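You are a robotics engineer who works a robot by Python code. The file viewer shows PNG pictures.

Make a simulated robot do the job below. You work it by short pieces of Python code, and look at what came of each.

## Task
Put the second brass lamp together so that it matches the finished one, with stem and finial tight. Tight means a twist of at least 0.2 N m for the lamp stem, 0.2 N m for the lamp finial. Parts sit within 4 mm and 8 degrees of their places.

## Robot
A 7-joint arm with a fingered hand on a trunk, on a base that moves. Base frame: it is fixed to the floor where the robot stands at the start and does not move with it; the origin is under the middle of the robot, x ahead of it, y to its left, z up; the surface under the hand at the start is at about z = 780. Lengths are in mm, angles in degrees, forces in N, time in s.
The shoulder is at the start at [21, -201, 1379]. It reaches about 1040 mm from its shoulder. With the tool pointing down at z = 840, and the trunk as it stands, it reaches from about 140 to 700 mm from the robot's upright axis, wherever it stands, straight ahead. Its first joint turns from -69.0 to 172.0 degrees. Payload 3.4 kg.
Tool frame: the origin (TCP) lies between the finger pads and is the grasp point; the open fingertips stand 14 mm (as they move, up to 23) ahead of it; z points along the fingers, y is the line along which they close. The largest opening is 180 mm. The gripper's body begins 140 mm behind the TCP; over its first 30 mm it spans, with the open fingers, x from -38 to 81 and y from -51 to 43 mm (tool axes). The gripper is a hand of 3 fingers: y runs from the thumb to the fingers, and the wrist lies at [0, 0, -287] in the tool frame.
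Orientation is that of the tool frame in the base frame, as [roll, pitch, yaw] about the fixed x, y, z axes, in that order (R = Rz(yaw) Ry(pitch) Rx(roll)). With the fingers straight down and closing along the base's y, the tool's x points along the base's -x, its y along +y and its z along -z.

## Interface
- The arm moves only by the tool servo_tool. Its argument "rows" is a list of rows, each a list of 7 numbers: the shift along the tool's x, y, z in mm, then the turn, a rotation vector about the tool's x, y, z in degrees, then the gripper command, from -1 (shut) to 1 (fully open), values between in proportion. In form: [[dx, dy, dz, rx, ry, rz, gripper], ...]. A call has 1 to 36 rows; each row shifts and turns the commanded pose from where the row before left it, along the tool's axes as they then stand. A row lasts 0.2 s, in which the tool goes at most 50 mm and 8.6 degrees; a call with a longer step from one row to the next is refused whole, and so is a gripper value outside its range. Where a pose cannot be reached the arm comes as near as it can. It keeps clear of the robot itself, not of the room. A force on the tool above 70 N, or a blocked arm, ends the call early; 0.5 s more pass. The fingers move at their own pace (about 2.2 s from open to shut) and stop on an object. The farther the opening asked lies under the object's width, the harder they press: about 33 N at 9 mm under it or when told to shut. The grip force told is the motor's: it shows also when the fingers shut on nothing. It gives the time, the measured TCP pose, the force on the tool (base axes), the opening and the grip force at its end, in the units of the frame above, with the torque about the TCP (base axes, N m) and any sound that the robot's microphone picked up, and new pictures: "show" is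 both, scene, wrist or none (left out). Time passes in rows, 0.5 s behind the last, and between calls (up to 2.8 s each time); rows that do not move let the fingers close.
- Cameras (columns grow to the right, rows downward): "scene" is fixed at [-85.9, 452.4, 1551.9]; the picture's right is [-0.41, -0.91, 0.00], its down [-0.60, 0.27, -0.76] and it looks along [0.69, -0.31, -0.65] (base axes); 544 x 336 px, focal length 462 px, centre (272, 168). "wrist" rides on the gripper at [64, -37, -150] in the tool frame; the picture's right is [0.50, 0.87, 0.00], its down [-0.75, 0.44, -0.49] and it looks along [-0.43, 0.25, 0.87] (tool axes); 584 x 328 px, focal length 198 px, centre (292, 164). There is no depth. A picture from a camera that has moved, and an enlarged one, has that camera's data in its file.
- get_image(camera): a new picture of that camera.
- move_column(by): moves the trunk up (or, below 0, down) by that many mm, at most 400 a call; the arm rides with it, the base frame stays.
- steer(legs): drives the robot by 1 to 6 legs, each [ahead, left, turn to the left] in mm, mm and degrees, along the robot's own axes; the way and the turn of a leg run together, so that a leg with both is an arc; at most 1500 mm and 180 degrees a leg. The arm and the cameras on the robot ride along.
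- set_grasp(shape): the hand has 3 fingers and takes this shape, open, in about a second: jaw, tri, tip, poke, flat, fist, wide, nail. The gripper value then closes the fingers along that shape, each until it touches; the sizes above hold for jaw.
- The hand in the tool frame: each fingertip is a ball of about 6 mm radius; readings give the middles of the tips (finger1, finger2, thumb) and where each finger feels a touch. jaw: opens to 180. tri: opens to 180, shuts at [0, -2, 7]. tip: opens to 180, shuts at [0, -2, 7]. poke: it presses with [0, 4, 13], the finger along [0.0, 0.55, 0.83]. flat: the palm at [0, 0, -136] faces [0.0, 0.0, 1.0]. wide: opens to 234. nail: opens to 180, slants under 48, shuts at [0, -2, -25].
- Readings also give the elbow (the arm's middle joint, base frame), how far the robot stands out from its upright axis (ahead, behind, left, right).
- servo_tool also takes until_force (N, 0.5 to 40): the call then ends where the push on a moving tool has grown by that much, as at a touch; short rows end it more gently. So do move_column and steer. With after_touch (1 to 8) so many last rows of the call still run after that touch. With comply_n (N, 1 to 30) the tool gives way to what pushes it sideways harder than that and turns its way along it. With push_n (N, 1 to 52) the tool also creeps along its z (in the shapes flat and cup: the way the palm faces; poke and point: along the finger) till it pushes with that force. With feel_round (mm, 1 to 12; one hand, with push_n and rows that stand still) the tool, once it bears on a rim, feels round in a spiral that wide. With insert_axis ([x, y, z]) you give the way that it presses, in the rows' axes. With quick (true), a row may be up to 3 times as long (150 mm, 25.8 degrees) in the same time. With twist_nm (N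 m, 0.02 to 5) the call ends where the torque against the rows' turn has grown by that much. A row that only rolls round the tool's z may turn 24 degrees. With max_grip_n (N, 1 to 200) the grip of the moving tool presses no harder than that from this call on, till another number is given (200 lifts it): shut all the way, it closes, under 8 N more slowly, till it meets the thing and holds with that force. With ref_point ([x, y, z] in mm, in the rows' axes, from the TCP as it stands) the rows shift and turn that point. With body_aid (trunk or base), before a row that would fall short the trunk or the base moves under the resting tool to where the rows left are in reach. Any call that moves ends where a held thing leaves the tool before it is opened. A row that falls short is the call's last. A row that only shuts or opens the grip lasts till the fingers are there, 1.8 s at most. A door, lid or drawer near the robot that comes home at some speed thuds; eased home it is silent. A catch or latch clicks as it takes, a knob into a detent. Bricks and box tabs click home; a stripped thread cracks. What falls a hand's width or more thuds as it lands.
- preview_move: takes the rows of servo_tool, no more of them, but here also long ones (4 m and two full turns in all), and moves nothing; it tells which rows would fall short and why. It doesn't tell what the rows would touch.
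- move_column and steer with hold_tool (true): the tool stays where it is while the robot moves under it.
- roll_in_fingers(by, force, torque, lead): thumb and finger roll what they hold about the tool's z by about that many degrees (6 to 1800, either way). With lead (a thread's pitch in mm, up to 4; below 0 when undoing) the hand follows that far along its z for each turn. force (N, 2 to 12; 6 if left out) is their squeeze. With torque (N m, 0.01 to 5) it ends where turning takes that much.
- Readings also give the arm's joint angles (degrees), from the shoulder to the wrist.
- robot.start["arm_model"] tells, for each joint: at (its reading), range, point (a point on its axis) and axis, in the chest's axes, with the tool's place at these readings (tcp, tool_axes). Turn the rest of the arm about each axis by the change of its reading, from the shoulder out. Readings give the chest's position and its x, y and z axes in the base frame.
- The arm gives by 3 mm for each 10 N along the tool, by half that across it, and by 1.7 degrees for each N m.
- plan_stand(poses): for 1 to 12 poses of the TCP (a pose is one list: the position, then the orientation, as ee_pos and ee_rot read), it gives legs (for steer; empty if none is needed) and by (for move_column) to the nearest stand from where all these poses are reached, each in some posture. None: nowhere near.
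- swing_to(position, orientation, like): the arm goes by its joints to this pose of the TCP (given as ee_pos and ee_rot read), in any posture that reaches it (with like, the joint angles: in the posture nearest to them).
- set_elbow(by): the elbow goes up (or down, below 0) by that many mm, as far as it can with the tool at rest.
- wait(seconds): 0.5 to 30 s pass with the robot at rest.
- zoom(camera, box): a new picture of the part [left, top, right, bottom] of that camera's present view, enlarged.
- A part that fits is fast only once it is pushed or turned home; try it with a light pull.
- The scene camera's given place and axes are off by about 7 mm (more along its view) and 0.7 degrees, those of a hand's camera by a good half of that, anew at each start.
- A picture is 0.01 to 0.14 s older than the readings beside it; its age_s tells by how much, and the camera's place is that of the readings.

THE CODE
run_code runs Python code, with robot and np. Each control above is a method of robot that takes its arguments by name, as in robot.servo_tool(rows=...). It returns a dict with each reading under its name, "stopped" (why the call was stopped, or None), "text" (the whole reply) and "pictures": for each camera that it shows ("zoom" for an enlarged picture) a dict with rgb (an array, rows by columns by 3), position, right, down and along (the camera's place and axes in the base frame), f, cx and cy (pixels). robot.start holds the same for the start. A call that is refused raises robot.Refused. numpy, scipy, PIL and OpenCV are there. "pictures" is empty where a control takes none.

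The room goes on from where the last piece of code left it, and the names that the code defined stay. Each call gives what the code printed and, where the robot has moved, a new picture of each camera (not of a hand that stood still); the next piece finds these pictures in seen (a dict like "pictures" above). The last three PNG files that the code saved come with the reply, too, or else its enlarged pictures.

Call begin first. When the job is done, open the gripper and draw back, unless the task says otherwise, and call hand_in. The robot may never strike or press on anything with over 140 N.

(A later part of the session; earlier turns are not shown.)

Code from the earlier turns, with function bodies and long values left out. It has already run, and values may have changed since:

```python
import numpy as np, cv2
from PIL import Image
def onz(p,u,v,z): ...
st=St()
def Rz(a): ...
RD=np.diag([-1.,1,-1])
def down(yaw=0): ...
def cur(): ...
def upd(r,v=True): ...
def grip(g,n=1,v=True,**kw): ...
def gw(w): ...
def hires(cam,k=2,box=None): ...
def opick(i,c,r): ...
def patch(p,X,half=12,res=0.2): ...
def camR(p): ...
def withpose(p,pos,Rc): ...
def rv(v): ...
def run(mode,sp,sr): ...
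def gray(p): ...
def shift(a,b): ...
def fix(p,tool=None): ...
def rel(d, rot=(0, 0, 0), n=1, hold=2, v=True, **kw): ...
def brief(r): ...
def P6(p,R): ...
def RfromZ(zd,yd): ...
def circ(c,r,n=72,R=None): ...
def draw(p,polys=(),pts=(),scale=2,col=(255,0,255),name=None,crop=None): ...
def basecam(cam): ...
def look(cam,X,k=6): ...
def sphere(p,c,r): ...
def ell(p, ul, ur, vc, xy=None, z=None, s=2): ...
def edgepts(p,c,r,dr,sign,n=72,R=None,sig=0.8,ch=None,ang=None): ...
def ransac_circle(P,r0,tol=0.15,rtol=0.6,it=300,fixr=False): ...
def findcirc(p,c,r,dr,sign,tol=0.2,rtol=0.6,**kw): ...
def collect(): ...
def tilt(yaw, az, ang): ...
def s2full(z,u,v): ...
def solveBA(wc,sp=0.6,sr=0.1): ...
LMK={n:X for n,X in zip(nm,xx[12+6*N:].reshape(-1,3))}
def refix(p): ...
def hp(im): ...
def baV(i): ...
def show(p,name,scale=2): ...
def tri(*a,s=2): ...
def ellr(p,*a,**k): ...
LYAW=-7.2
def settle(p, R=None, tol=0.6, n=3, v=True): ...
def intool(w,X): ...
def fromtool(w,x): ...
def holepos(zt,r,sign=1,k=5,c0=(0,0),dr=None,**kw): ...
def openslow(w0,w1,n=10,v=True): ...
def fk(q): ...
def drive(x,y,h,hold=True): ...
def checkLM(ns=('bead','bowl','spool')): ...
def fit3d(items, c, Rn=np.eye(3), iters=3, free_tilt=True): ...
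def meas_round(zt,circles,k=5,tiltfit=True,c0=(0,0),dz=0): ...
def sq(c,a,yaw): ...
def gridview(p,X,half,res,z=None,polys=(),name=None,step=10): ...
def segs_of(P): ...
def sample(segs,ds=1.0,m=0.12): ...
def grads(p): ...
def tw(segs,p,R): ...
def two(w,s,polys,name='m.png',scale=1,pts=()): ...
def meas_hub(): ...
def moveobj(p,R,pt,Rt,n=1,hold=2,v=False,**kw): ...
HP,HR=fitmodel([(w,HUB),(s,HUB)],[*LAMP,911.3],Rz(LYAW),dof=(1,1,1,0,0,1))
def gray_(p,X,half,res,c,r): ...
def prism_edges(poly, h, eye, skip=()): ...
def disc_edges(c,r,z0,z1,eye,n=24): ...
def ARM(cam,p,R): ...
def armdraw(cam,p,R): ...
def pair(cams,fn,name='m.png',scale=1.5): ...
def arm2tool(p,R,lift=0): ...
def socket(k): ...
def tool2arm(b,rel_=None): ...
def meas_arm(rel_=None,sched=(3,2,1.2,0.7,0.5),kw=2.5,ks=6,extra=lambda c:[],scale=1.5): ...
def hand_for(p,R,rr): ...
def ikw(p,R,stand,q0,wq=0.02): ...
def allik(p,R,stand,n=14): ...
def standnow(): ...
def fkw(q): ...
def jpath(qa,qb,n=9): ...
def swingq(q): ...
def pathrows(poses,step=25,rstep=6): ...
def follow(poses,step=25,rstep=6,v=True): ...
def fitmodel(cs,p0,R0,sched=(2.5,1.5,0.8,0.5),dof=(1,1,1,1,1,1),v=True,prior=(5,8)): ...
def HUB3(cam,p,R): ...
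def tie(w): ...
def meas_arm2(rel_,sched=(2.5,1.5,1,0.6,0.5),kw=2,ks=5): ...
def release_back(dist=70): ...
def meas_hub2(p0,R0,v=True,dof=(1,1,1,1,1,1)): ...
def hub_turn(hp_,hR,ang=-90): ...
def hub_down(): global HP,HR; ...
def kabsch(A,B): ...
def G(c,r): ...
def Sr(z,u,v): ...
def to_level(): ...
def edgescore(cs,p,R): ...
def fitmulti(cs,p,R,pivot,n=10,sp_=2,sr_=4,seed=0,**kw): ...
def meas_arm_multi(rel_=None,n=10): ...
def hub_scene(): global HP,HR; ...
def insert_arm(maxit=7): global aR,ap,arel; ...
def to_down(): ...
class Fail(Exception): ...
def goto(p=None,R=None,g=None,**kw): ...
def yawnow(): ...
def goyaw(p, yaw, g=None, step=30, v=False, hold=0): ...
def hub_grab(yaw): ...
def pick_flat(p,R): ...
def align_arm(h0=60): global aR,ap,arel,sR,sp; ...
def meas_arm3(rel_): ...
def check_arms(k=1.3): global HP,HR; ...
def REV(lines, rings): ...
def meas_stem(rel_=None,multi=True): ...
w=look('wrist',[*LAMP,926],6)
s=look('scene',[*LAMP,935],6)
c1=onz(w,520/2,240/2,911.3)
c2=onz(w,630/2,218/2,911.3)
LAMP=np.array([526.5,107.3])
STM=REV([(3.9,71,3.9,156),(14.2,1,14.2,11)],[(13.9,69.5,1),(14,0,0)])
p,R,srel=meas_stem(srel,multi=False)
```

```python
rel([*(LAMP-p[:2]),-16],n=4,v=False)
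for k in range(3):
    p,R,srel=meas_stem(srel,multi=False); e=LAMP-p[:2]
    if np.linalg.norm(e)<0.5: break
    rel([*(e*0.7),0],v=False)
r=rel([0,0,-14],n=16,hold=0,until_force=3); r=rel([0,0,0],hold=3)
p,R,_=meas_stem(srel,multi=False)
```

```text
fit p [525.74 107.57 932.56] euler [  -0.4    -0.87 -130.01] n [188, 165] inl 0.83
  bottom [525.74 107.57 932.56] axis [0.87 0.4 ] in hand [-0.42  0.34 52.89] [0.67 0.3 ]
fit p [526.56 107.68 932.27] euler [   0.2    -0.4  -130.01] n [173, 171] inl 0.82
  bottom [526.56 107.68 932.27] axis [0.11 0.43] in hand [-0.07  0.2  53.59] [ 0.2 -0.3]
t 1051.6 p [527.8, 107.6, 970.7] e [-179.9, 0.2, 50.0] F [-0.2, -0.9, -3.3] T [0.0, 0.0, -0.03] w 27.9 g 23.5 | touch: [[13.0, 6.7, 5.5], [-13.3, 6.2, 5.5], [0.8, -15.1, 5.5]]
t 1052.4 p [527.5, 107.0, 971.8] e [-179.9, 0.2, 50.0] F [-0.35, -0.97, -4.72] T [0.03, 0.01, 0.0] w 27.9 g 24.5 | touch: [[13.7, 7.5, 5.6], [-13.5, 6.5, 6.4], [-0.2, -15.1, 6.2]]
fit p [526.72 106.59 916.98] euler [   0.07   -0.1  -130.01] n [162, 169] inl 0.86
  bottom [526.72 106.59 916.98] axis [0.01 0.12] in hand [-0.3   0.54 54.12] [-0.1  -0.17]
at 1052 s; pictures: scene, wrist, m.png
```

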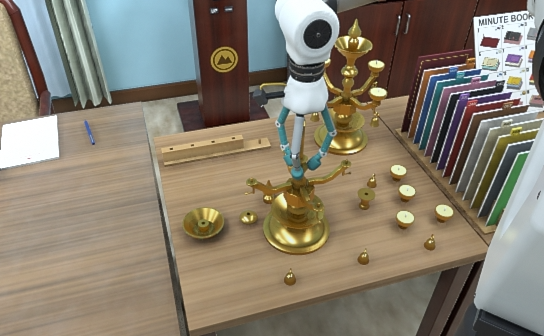

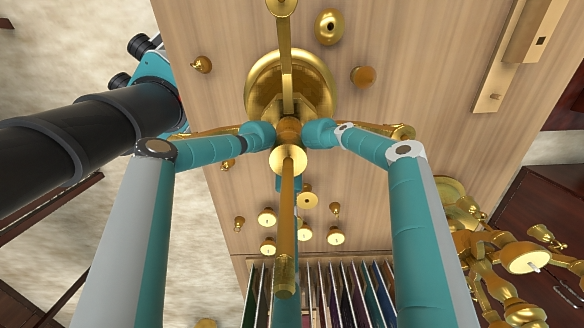

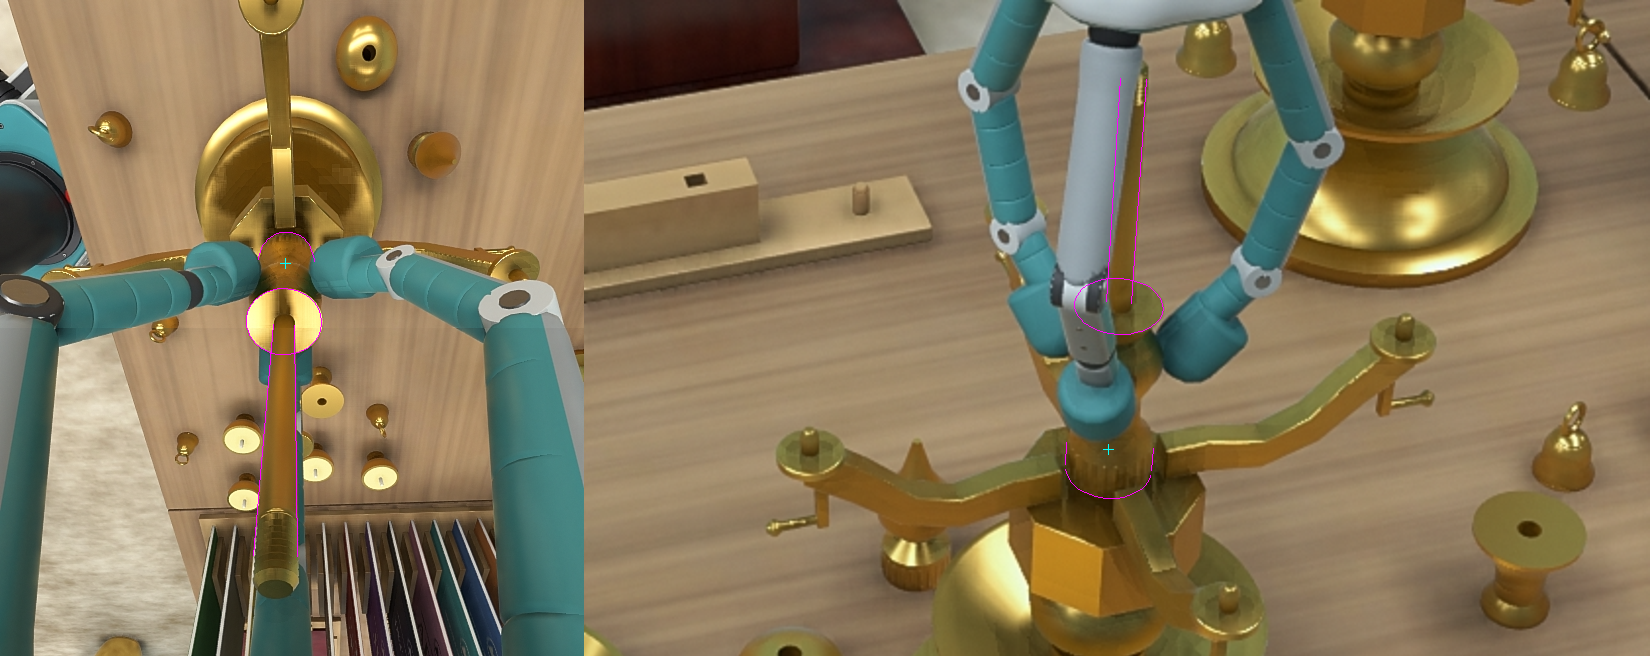

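```python
r=rel([0,0,-4],n=6,hold=0,until_force=4); r=rel([0,0,0],hold=3)
def turn(deg,pitch=0,step=12,hold=0,v=True,**kw):
    n=int(np.ceil(abs(deg)/step)); rows=[[0,0,pitch*deg/360/n,0,0,deg/n,float(st.grip)]]*n+[[0,0,0,0,0,0,float(st.grip)]]*hold
    r=upd(robot.servo_tool(rows=rows,**kw),v)
    if v: print('    j7',r['joint angles'][6],'yaw',round(yawnow(),1))
    return r
r=turn(60,hold=3,twist_nm=0.12)
r=turn(60,hold=3,twist_nm=0.12)
p,R,_=meas_stem(srel,multi=False)
```

```text
t 1054.0 p [527.4, 107.1, 971.6] e [-179.9, 0.2, 50.0] F [-0.9, -2.6, -2.1] T [0.03, -0.01, 0.01] w 27.9 g 23.7 | touch: [[12.5, 6.6, 5.5], [-13.3, 6.4, 6.1], [0.6, -14.7, 6.6]] stopped in row 6: the force on the tool changed by as much as was asked; the commanded pose now lies on the row's line, as far along as the tool got
t 1054.9 p [527.4, 107.2, 971.6] e [-179.9, 0.2, 49.9] F [-0.26, -2.99, -1.88] T [-0.03, 0.02, -0.03] w 27.9 g 24.0 | touch: [[13.1, 7.2, 5.8], [-12.8, 6.5, 5.9], [-0.3, -14.4, 5.6]]
t 1056.6 p [527.6, 107.4, 971.4] e [179.7, 0.1, -9.9] F [-1.85, -2.97, -2.23] T [0.0, 0.0, 0.07] w 27.8 g 23.9 | touch: [[13.6, 6.7, 5.7], [-12.3, 7.1, 6.5], [0.2, -14.6, 6.3]]
    j7 3.3 yaw 170.1
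t 1058.3 p [527.6, 107.3, 971.3] e [180.0, -0.2, -70.0] F [-1.74, -2.19, -2.46] T [-0.01, -0.01, 0.08] w 27.6 g 23.8 | touch: [[12.5, 7.3, 5.8], [-12.9, 6.3, 5.1], [0.3, -13.8, 6.1]]
    j7 63.6 yaw 110.0
fit p [526.24 107.75 917.27] euler [  0.53  -0.97 109.99] n [192, 157] inl 0.65
  bottom [526.24 107.75 917.27] axis [ 0.83 -0.73] in hand [-0.49  0.98 53.44] [ 1.17 -0.53]
at 1058 s; pictures: scene, wrist, m.png
```

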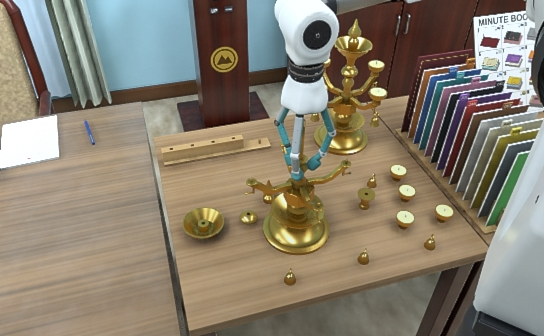

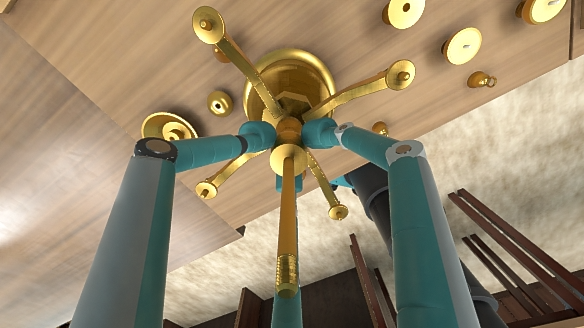

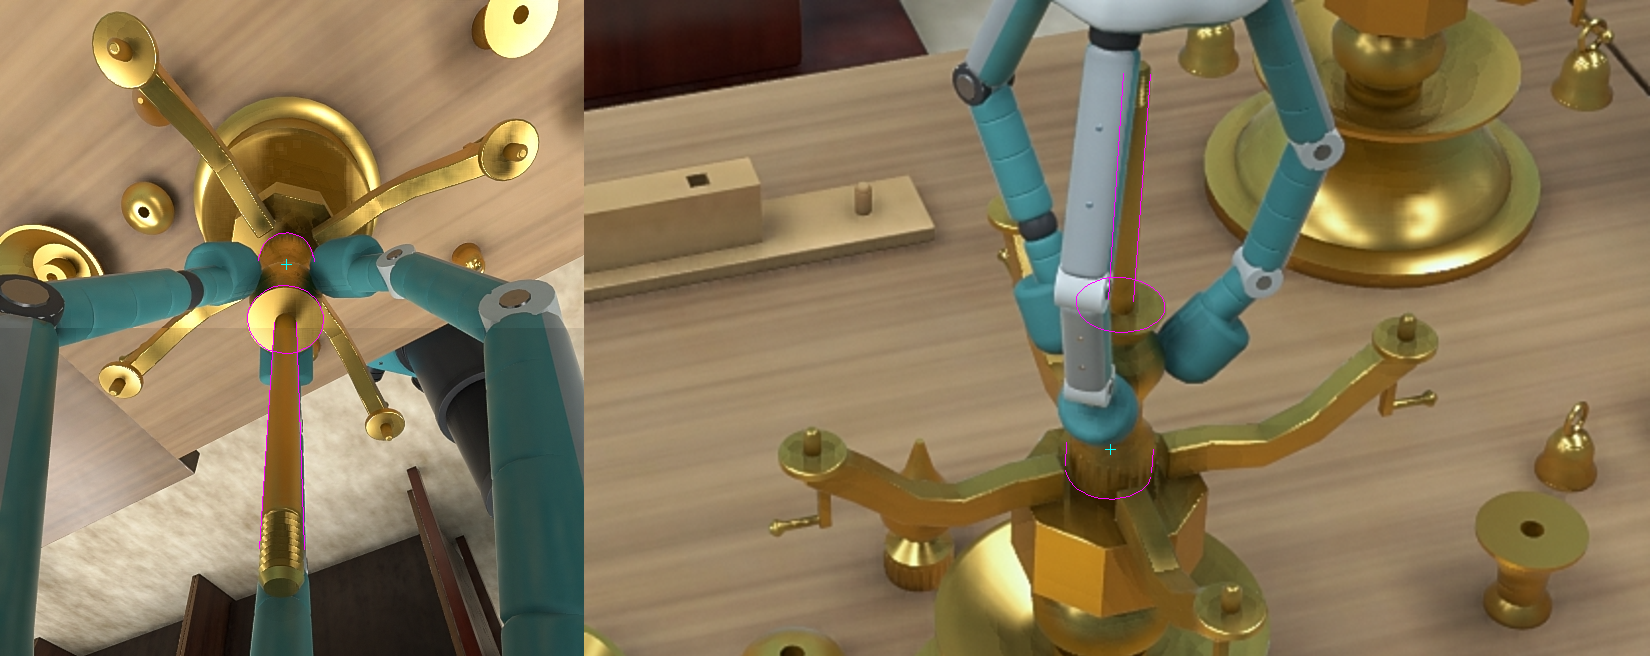

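```python
rel([-0.6,-1.1,0],v=False)
r=turn(90,pitch=1.5,hold=3,twist_nm=0.15)
def rewind(w_open=44,to=-155):
    openslow(st.last['width']-4,w_open,4,v=False); j7=st.last['joint angles'][6]; return turn(to-j7,step=20,hold=1,v=False)
def stemz():
    s=look('scene',[*LAMP,990],5); p,R=fitmodel([(s,STM)],[*LAMP,SZ_[0]],np.eye(3),dof=(0,0,1,0,0,0),sched=(2,1.2,.7,.5),v=False); SZ_[0]=p[2]
    draw(s,tw(STM(s,p,R),p,R),name='z1.png',scale=1.5); print('  stem bottom z',round(p[2],2)); return p[2]
SZ_=[916.5]
rewind(); print(st.last['joint angles'],st.last['ee_pos']); stemz()
```

```text
t 1061.8 p [526.8, 106.9, 970.0] e [-179.9, -0.2, -160.2] F [0.25, 2.82, -2.4] T [-0.01, 0.0, 0.02] w 27.8 g 23.9 | touch: [[13.4, 7.8, 6.8], [-12.8, 7.0, 6.5], [0.2, -13.8, 5.7]]
    j7 153.2 yaw 19.8
[77.2, 66.8, -93.3, 114.1, -101.2, 78.6, -153.8] [526.0, 107.4, 972.0]
  stem bottom z 916.75
at 1068 s; pictures: scene, wrist, z1.png
```

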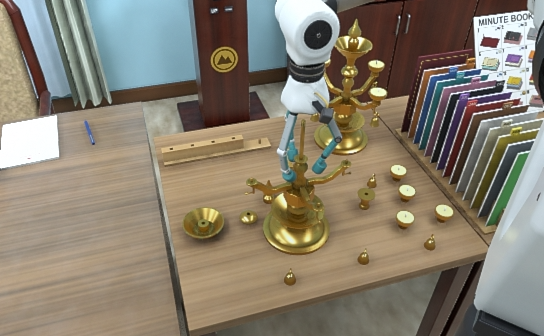

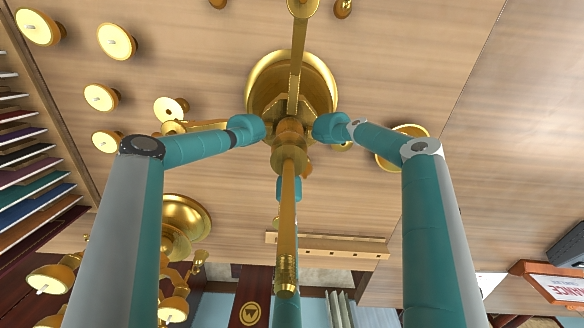

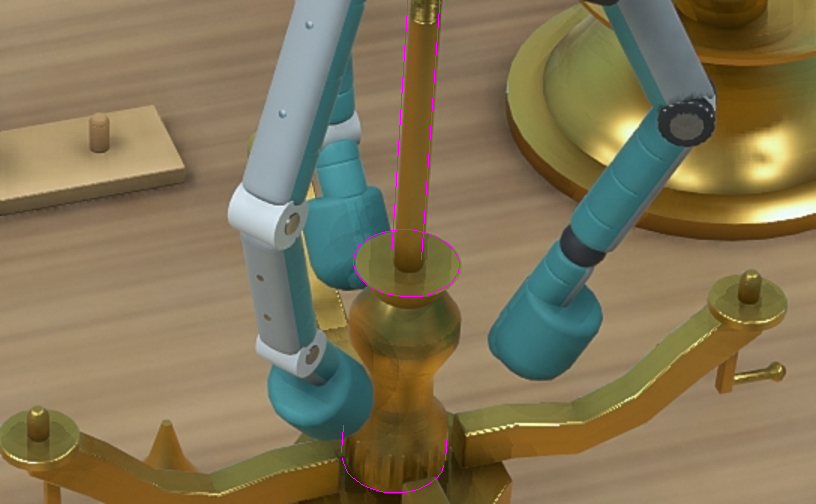

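```python
def stroke(zt,xy,deg=300,pitch=1.5,tw_=0.18,gn=24,wopen=44):
    settle([*xy,zt],down(yawnow()),tol=0.8,v=False)
    grip(-1,4,max_grip_n=gn,v=False); r=rel([0,0,-0.5],hold=3,v=False)
    r=turn(deg,pitch=pitch,step=10,hold=2,twist_nm=tw_)
    return r
for k in range(2):
    r=stroke(SZ_[0]+54.5,LAMP)
    if r['stopped']: break
    rewind(); stemz()
```

```text
t 1079.3 p [527.7, 107.8, 970.6] e [-180.0, 0.2, -151.8] F [-0.33, -1.75, -0.32] T [-0.01, 0.0, 0.07] w 24.1 g 16.1 | touch: [[12.6, 6.8, 6.7], [-12.3, 7.2, 6.8], [0.0, -14.4, 7.5]]
    j7 144.9 yaw 28.2
  stem bottom z 915.67
t 1094.8 p [527.2, 105.8, 969.5] e [179.9, -0.3, -152.4] F [1.59, -2.61, -0.05] T [-0.06, 0.0, 0.02] w 24.3 g 23.6 | touch: [[12.4, 8.3, 7.1], [-13.0, 8.5, 7.0], [0.3, -13.9, 7.2]]
    j7 145.4 yaw 27.6
  stem bottom z 914.65
at 1100 s; pictures: scene, wrist, z1.png
```

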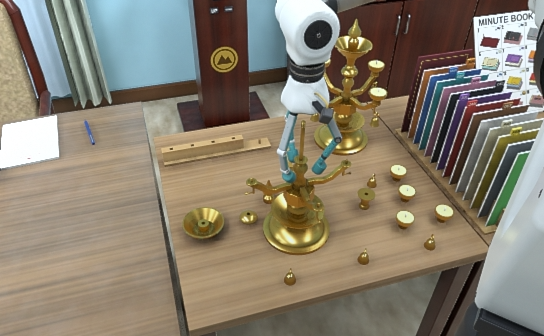

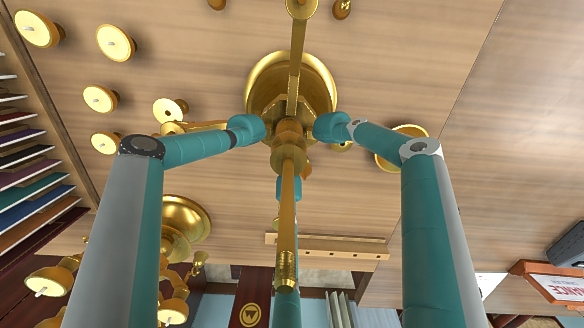

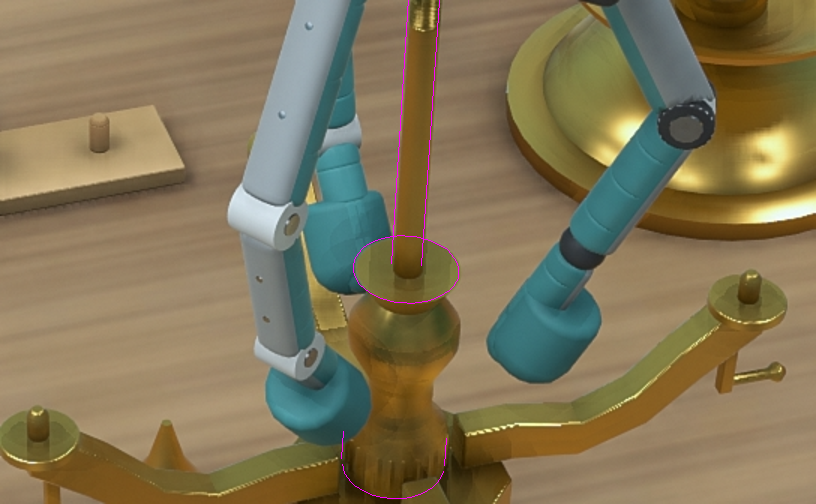

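```python
for k in range(5):
    r=stroke(SZ_[0]+54.5,LAMP,pitch=1.25)
    if r['stopped']: break
    rewind(); stemz()
r=rel([0,0,0],hold=4)
```

```text
t 1111.5 p [528.0, 108.2, 966.7] e [179.9, 0.0, -152.1] F [-1.77, -0.08, 0.14] T [-0.04, 0.01, 0.02] w 25.2 g 23.7 | touch: [[12.6, 7.3, 7.7], [-11.5, 6.5, 7.3], [-0.3, -15.2, 5.9]]
    j7 145.1 yaw 27.9
  stem bottom z 913.58
t 1129.0 p [526.9, 107.3, 966.3] e [-179.8, 0.2, -151.8] F [0.47, 1.27, 0.12] T [0.02, 0.07, 0.02] w 24.4 g 16.8 | touch: [[13.3, 6.7, 7.2], [-12.7, 7.0, 6.3], [0.2, -14.6, 7.3]]
    j7 144.8 yaw 28.2
  stem bottom z 912.51
t 1143.3 p [526.3, 108.1, 964.9] e [179.7, 0.0, 4.3] F [-0.6, -1.8, -0.3] T [-0.09, -0.05, 0.17] w 26.2 g 23.7 | touch: [[13.1, 7.7, 7.5], [-11.8, 9.1, 7.1], [0.5, -14.0, 6.3]] stopped in row 15: the torque grew by the amount asked; the commanded pose is now the measured one
    j7 -10.5 yaw 184.3
t 1144.5 p [526.2, 108.1, 964.9] e [179.7, 0.1, 4.7] F [0.88, -1.07, 0.23] T [-0.07, -0.02, 0.18] w 26.2 g 23.7 | touch: [[12.6, 8.0, 7.0], [-11.1, 9.1, 7.3], [-0.1, -12.9, 5.7]]
at 1145 s; pictures: scene, wrist, z1.png
```

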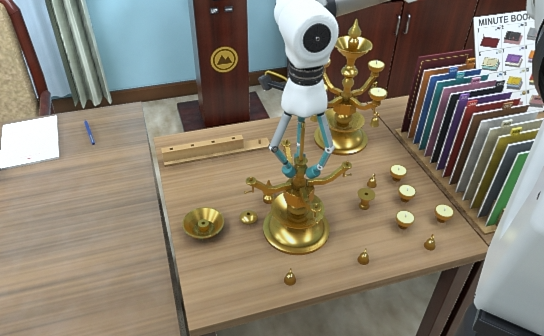

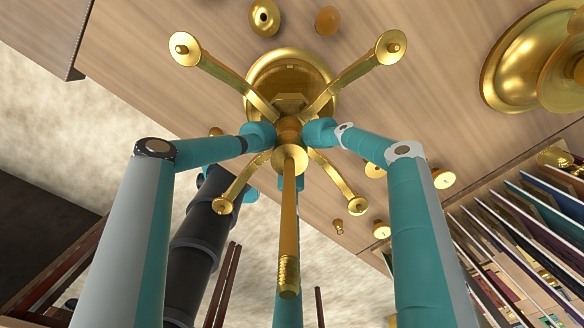

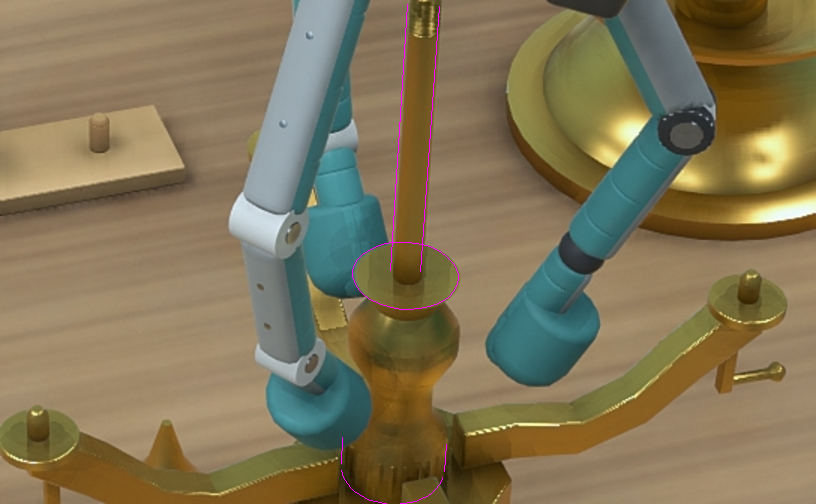

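```python
def meanT(n=4):
    T=[]
    for i in range(n): r=upd(robot.servo_tool(rows=[[0,0,0,0,0,0,float(st.grip)]]*2),False); T.append(r['ft_torque'][2])
    return np.mean(T)
grip(-1,4,max_grip_n=200)
for k in range(14):
    r=turn(4,step=2,hold=2,v=False); T=meanT(3); print(k,round(yawnow(),1),round(T,3),r['grasp_force'],r['fingertips'][2],[l for l in r['text'].split('\n') if 'sound' in l or 'stopped' in l])
    if T>0.36: break
```

```text
t 1145.6 p [526.3, 108.2, 964.8] e [179.6, 0.2, 4.8] F [2.0, -0.8, 0.1] T [-0.1, -0.03, 0.24] w 25.8 g 33.7 | touch: [[13.8, 8.1, 6.9], [-10.4, 9.3, 6.7], [0.0, -14.2, 6.8]]
0 180.9 0.257 33.6 [0.3, -16.5, 6.1] []
1 176.8 0.267 33.2 [0.4, -16.7, 4.7] []
2 173.0 0.303 33.5 [0.0, -17.2, 5.8] []
3 168.9 0.297 32.7 [0.0, -17.2, 5.8] []
4 165.1 0.34 33.1 [0.0, -17.2, 5.8] []
5 160.8 0.357 33.0 [0.0, -17.2, 5.8] []
6 157.3 0.393 32.9 [0.0, -17.2, 5.8] []
at 1173 s; pictures: scene, wrist
```

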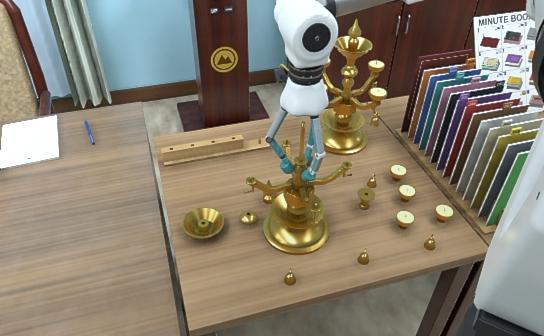

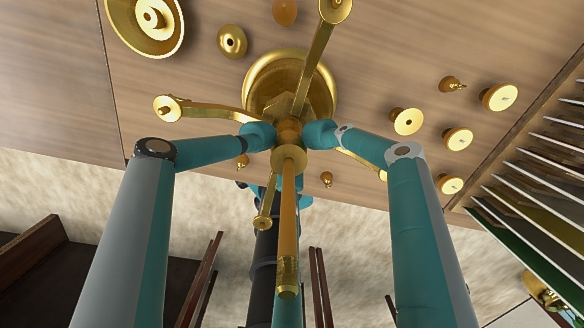

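```python
openslow(22,48,6)
goto([*cur()[0][:2],1100],step=15)
goyaw([470,230,1100],270,g=gw(30),hold=2)
ARMS=check_arms()
b=basecam('wrist'); w=look('wrist',fromtool(b,[0,0,-20]),1.6); s=look('scene',fromtool(b,[0,0,-50]),3); show(w,'z1.png'); show(s,'z2.png');
```

```text
t 1174.9 p [526.6, 107.8, 967.7] e [179.5, 0.2, -23.4] F [0.37, -0.64, -0.4] T [-0.01, 0.0, 0.0] w 48.4 g 0.0 | 
t 1177.2 p [524.6, 107.7, 1097.7] e [179.8, 0.2, -23.8] F [-0.2, 0.5, 0.9] T [-0.01, 0.01, 0.0] w 48.3 g 0.0 | 
fit p [527.23 106.34 911.3 ] euler [ 0.   0.  -9.8] n [453] inl 0.71
  wrist tie [ 0.88  0.28 -0.01]
0 [ 0.16 -0.22  0.31] [0.53 0.23 0.74] knob [639.11  87.91 920.66] pin [626.17  89.61 959.51]
1 [ 0.36 -0.13  0.1 ] [0.33 0.63 0.01] knob [546.74 218.32 919.8 ] pin [544.79 205.69 958.75]
2 [ 0.09 -0.    0.26] [0.27 0.9  0.08] knob [415.45 125.56 919.53] pin [427.89 123.62 958.53]
3 [ 0.39  0.26 -0.12] [-0.03  0.88  0.11] knob [508.32  -5.8  919.19] pin [510.46   6.63 958.19]
at 1183 s; pictures: scene, wrist, m.png, z1.png, z2.png
```

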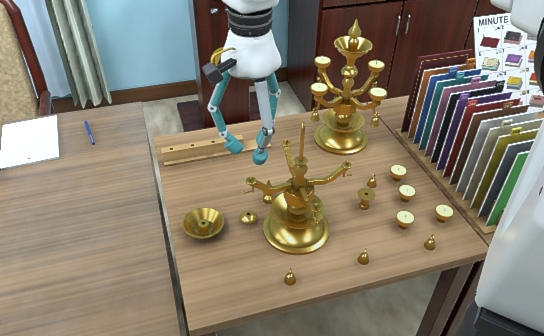

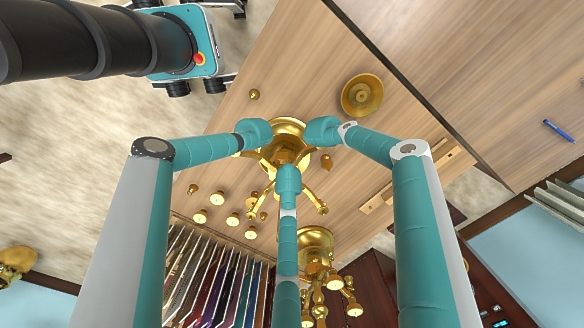

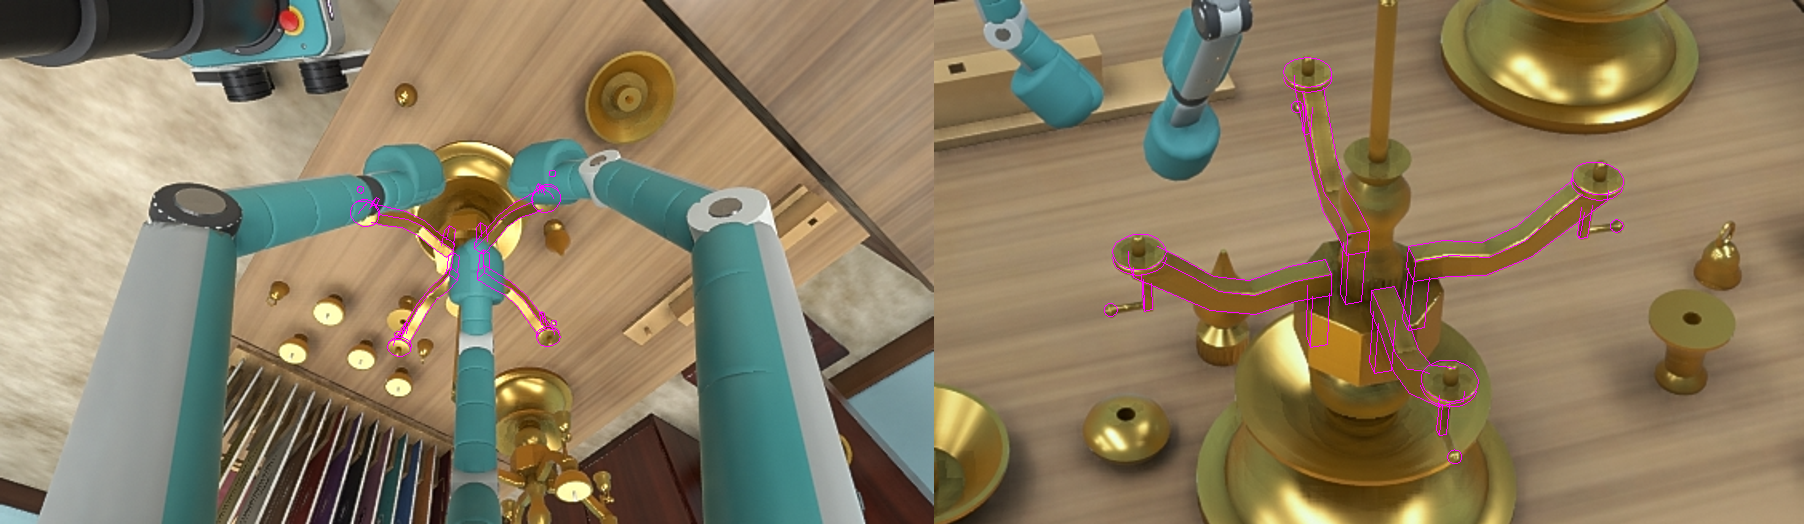

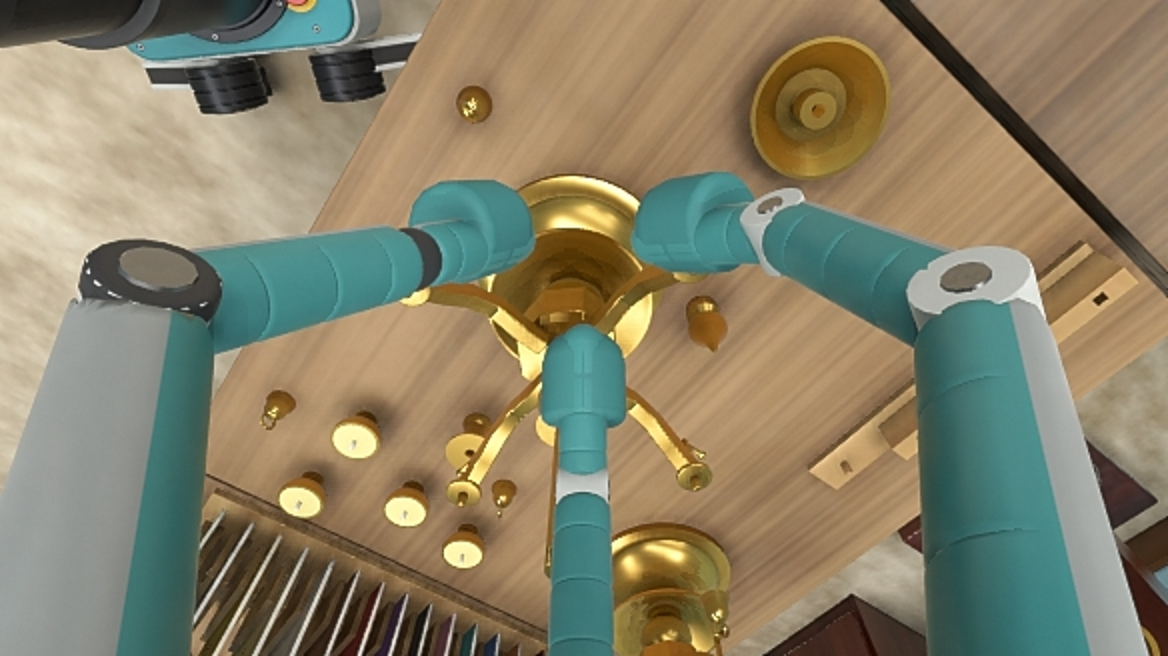

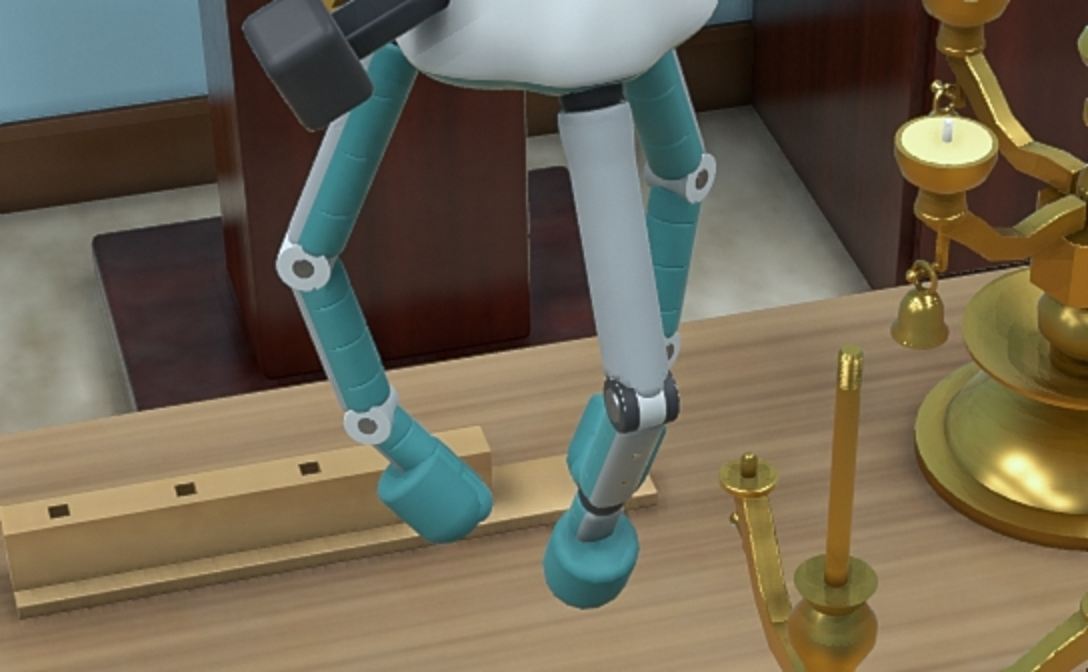

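```python
import inspect
print(cur())
print(LMK)
```

```text
(array([ 469.7,  231.3, 1098.7]), array([[ 0.,  1.,  0.],
       [ 1., -0.,  0.],
       [ 0.,  0., -1.]]))
{'bead': array([595.37, 194.75, 800.65]), 'bowl': array([609.25, 296.87, 800.61]), 'cupA': array([ 436.85, -120.09,  811.02]), 'cupB': array([ 506.36, -177.15,  810.99]), 'cupC': array([ 576.55, -203.18,  810.96]), 'cupD': array([ 417.64, -214.06,  810.95]), 'dish': array([452.43, 282.49, 789.57]), 'hub': array([719.02, 292.25, 812.46]), 'hub_b': array([696.65, 291.16, 812.45]), 'hub_r': array([720.09, 270.18, 812.49]), 'hub_t': array([741.68, 293.51, 812.49]), 'rack4': array([852.36, 133.85, 820.24]), 'spool': array([527.06, -73.92, 820.49])}
at 1183 s; pictures: none, as the robot has not moved
```

```python
s=fix(hires('scene',2)); draw(s,pts=[LMK['bead'],LMK['bowl'],LMK['spool'],[635.5,127.1,847],[526.5,107.3,1072.5]],scale=1.3,name='a.png')
w=fix(hires('wrist',2)); draw(w,pts=[LMK['bead'],LMK['bowl'],[635.5,127.1,847],[526.5,107.3,1072.5]],scale=1.3,name='b.png')
print(st.last['text'])
```

```text
time_s: 1183.1
ee_pos: [469.7, 231.3, 1098.7]
ee_rot: [179.8, -0.1, 89.9]
contact_force: [-0.3, -0.2, -0.2]
mean force: [-0.05, -0.11, -0.16]
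ft_torque: [-0.01, 0.03, 0.0]
width: 30.6
grasp_force: 0.1
shape: jaw
fingertips: [[19.3, 10.1, 7.5], [-17.3, 10.6, 7.0], [-0.6, -22.0, 6.6]]
joint angles: [82.7, 46.9, -80.7, 112.4, -93.5, 95.6, -79.6]
elbow: [559.6, -106.3, 1354.6]
joints allow a turn about the tool's z of: [250.0, -90.0]
trunk travel left (down, up): [-487.0, 56.0]
robot x, y, heading: [44.9, 92.0, 35.5]
stands out: [536.0, 287.0, 269.0, 539.0]
chest position: [52.4, 89.1, 1387.5]
chest axes: [[0.815, 0.5794, -0.0042], [-0.5794, 0.815, 0.0041], [0.0058, -0.0009, 1.0]]
at 1183 s; pictures: a.png, b.png
```

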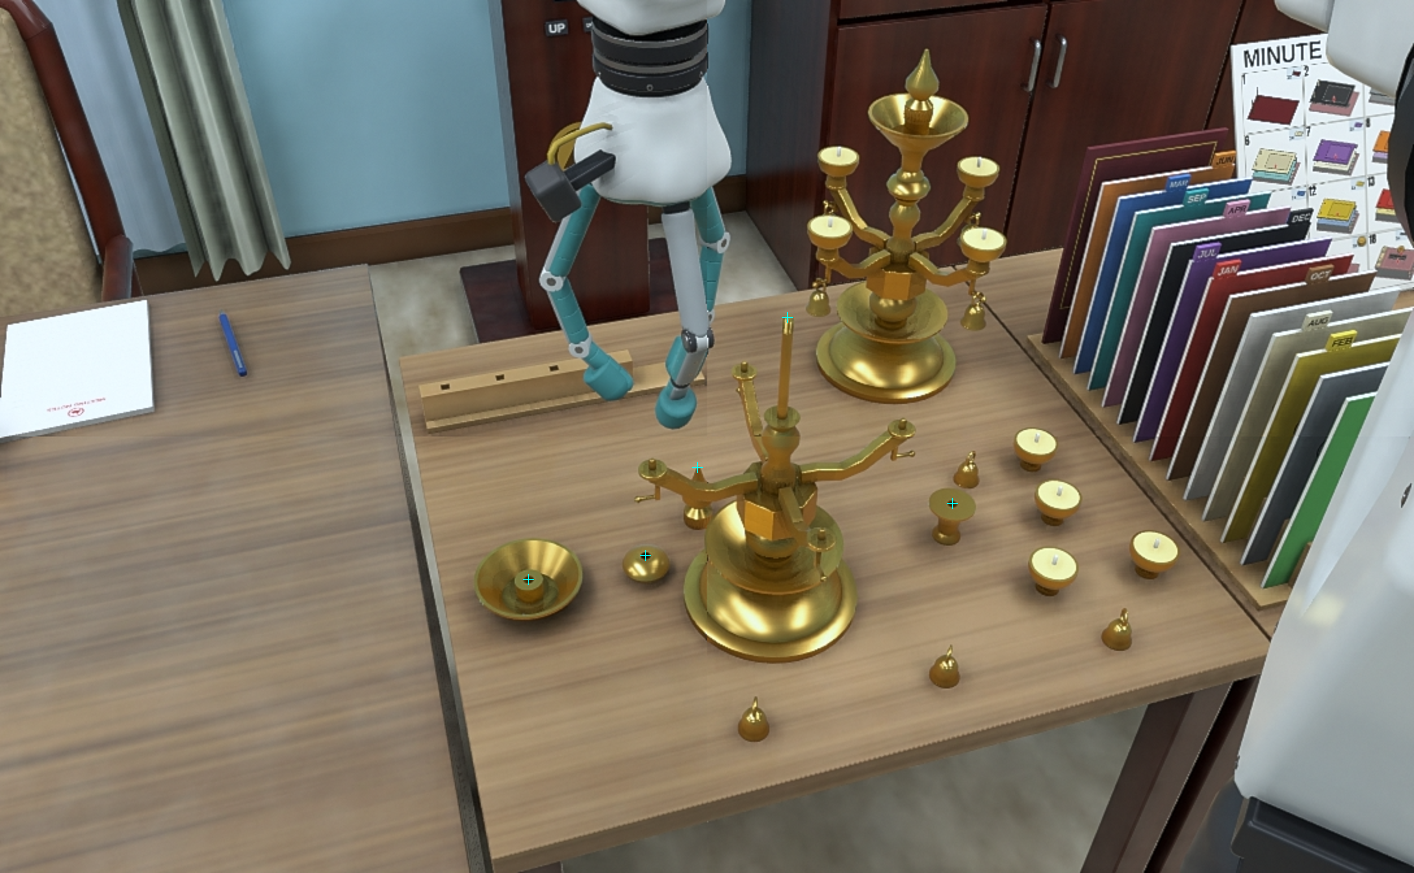

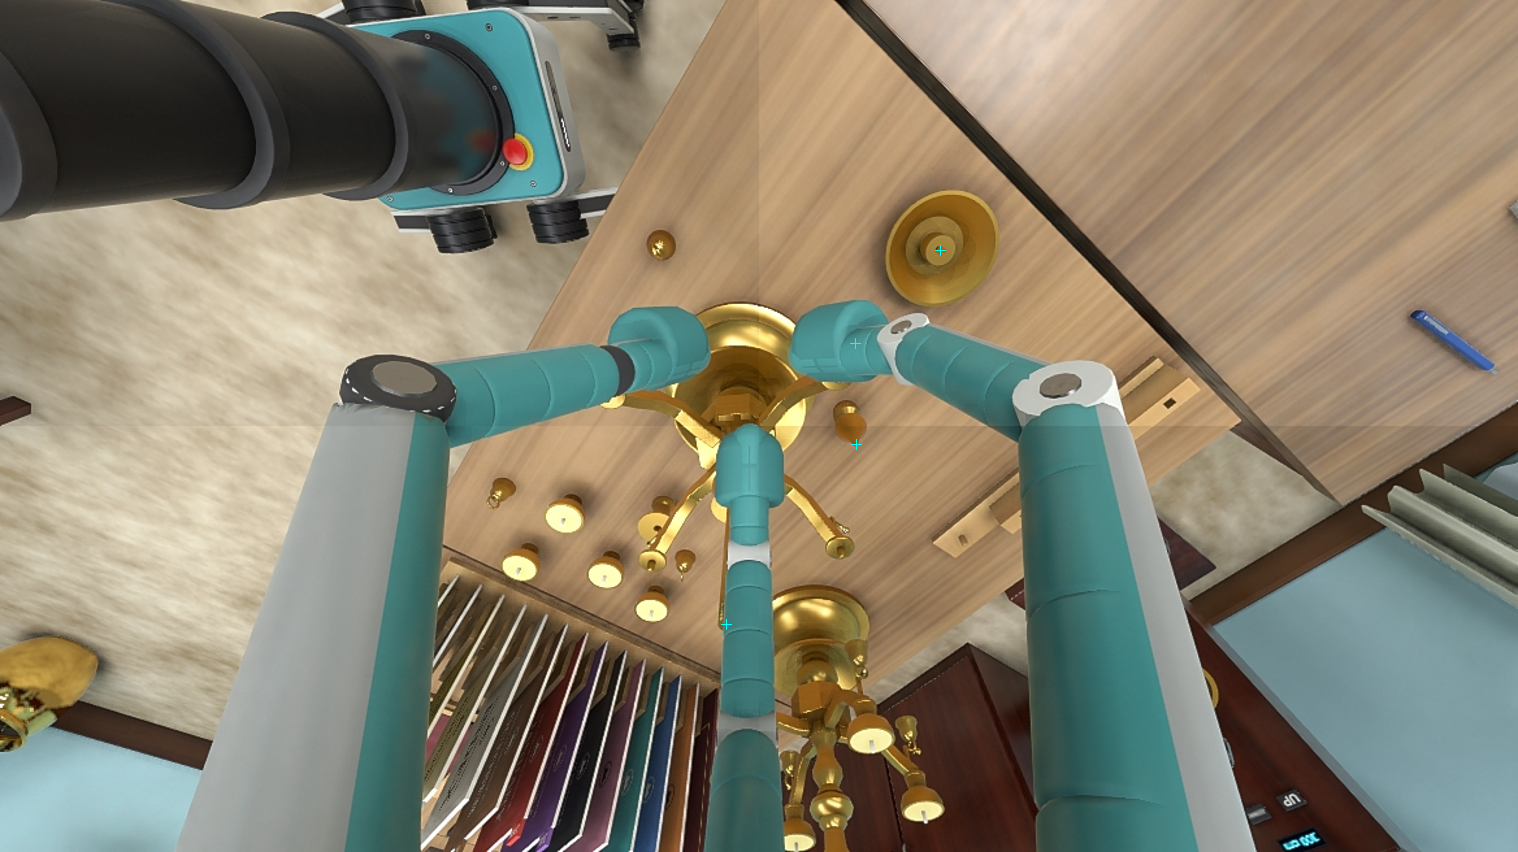

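```python
p0,R0=cur(); b=basecam('wrist'); p0=b['tcp']
z=look('scene',p0+[0,0,85],2.4)
# grid in finger1's radial plane
az=np.radians(60); e=np.array([np.cos(az),np.sin(az),0])
polys=[np.array([p0+e*r+[0,0,-20],p0+e*r+[0,0,200]]) for r in range(-100,101,20)]+[np.array([p0-e*100+[0,0,h],p0+e*100+[0,0,h]]) for h in range(-20,201,20)]
draw(z,polys,scale=2.6,name='a.png')
z=look('scene',[526.5,107.3,880],3.5)
draw(z,[circ([526.5,107.3,zz],r) for r,zz in [(68,783),(50,868)]],scale=2.6,name='b.png')
```

```text
at 1183 s; pictures: a.png, b.png
```

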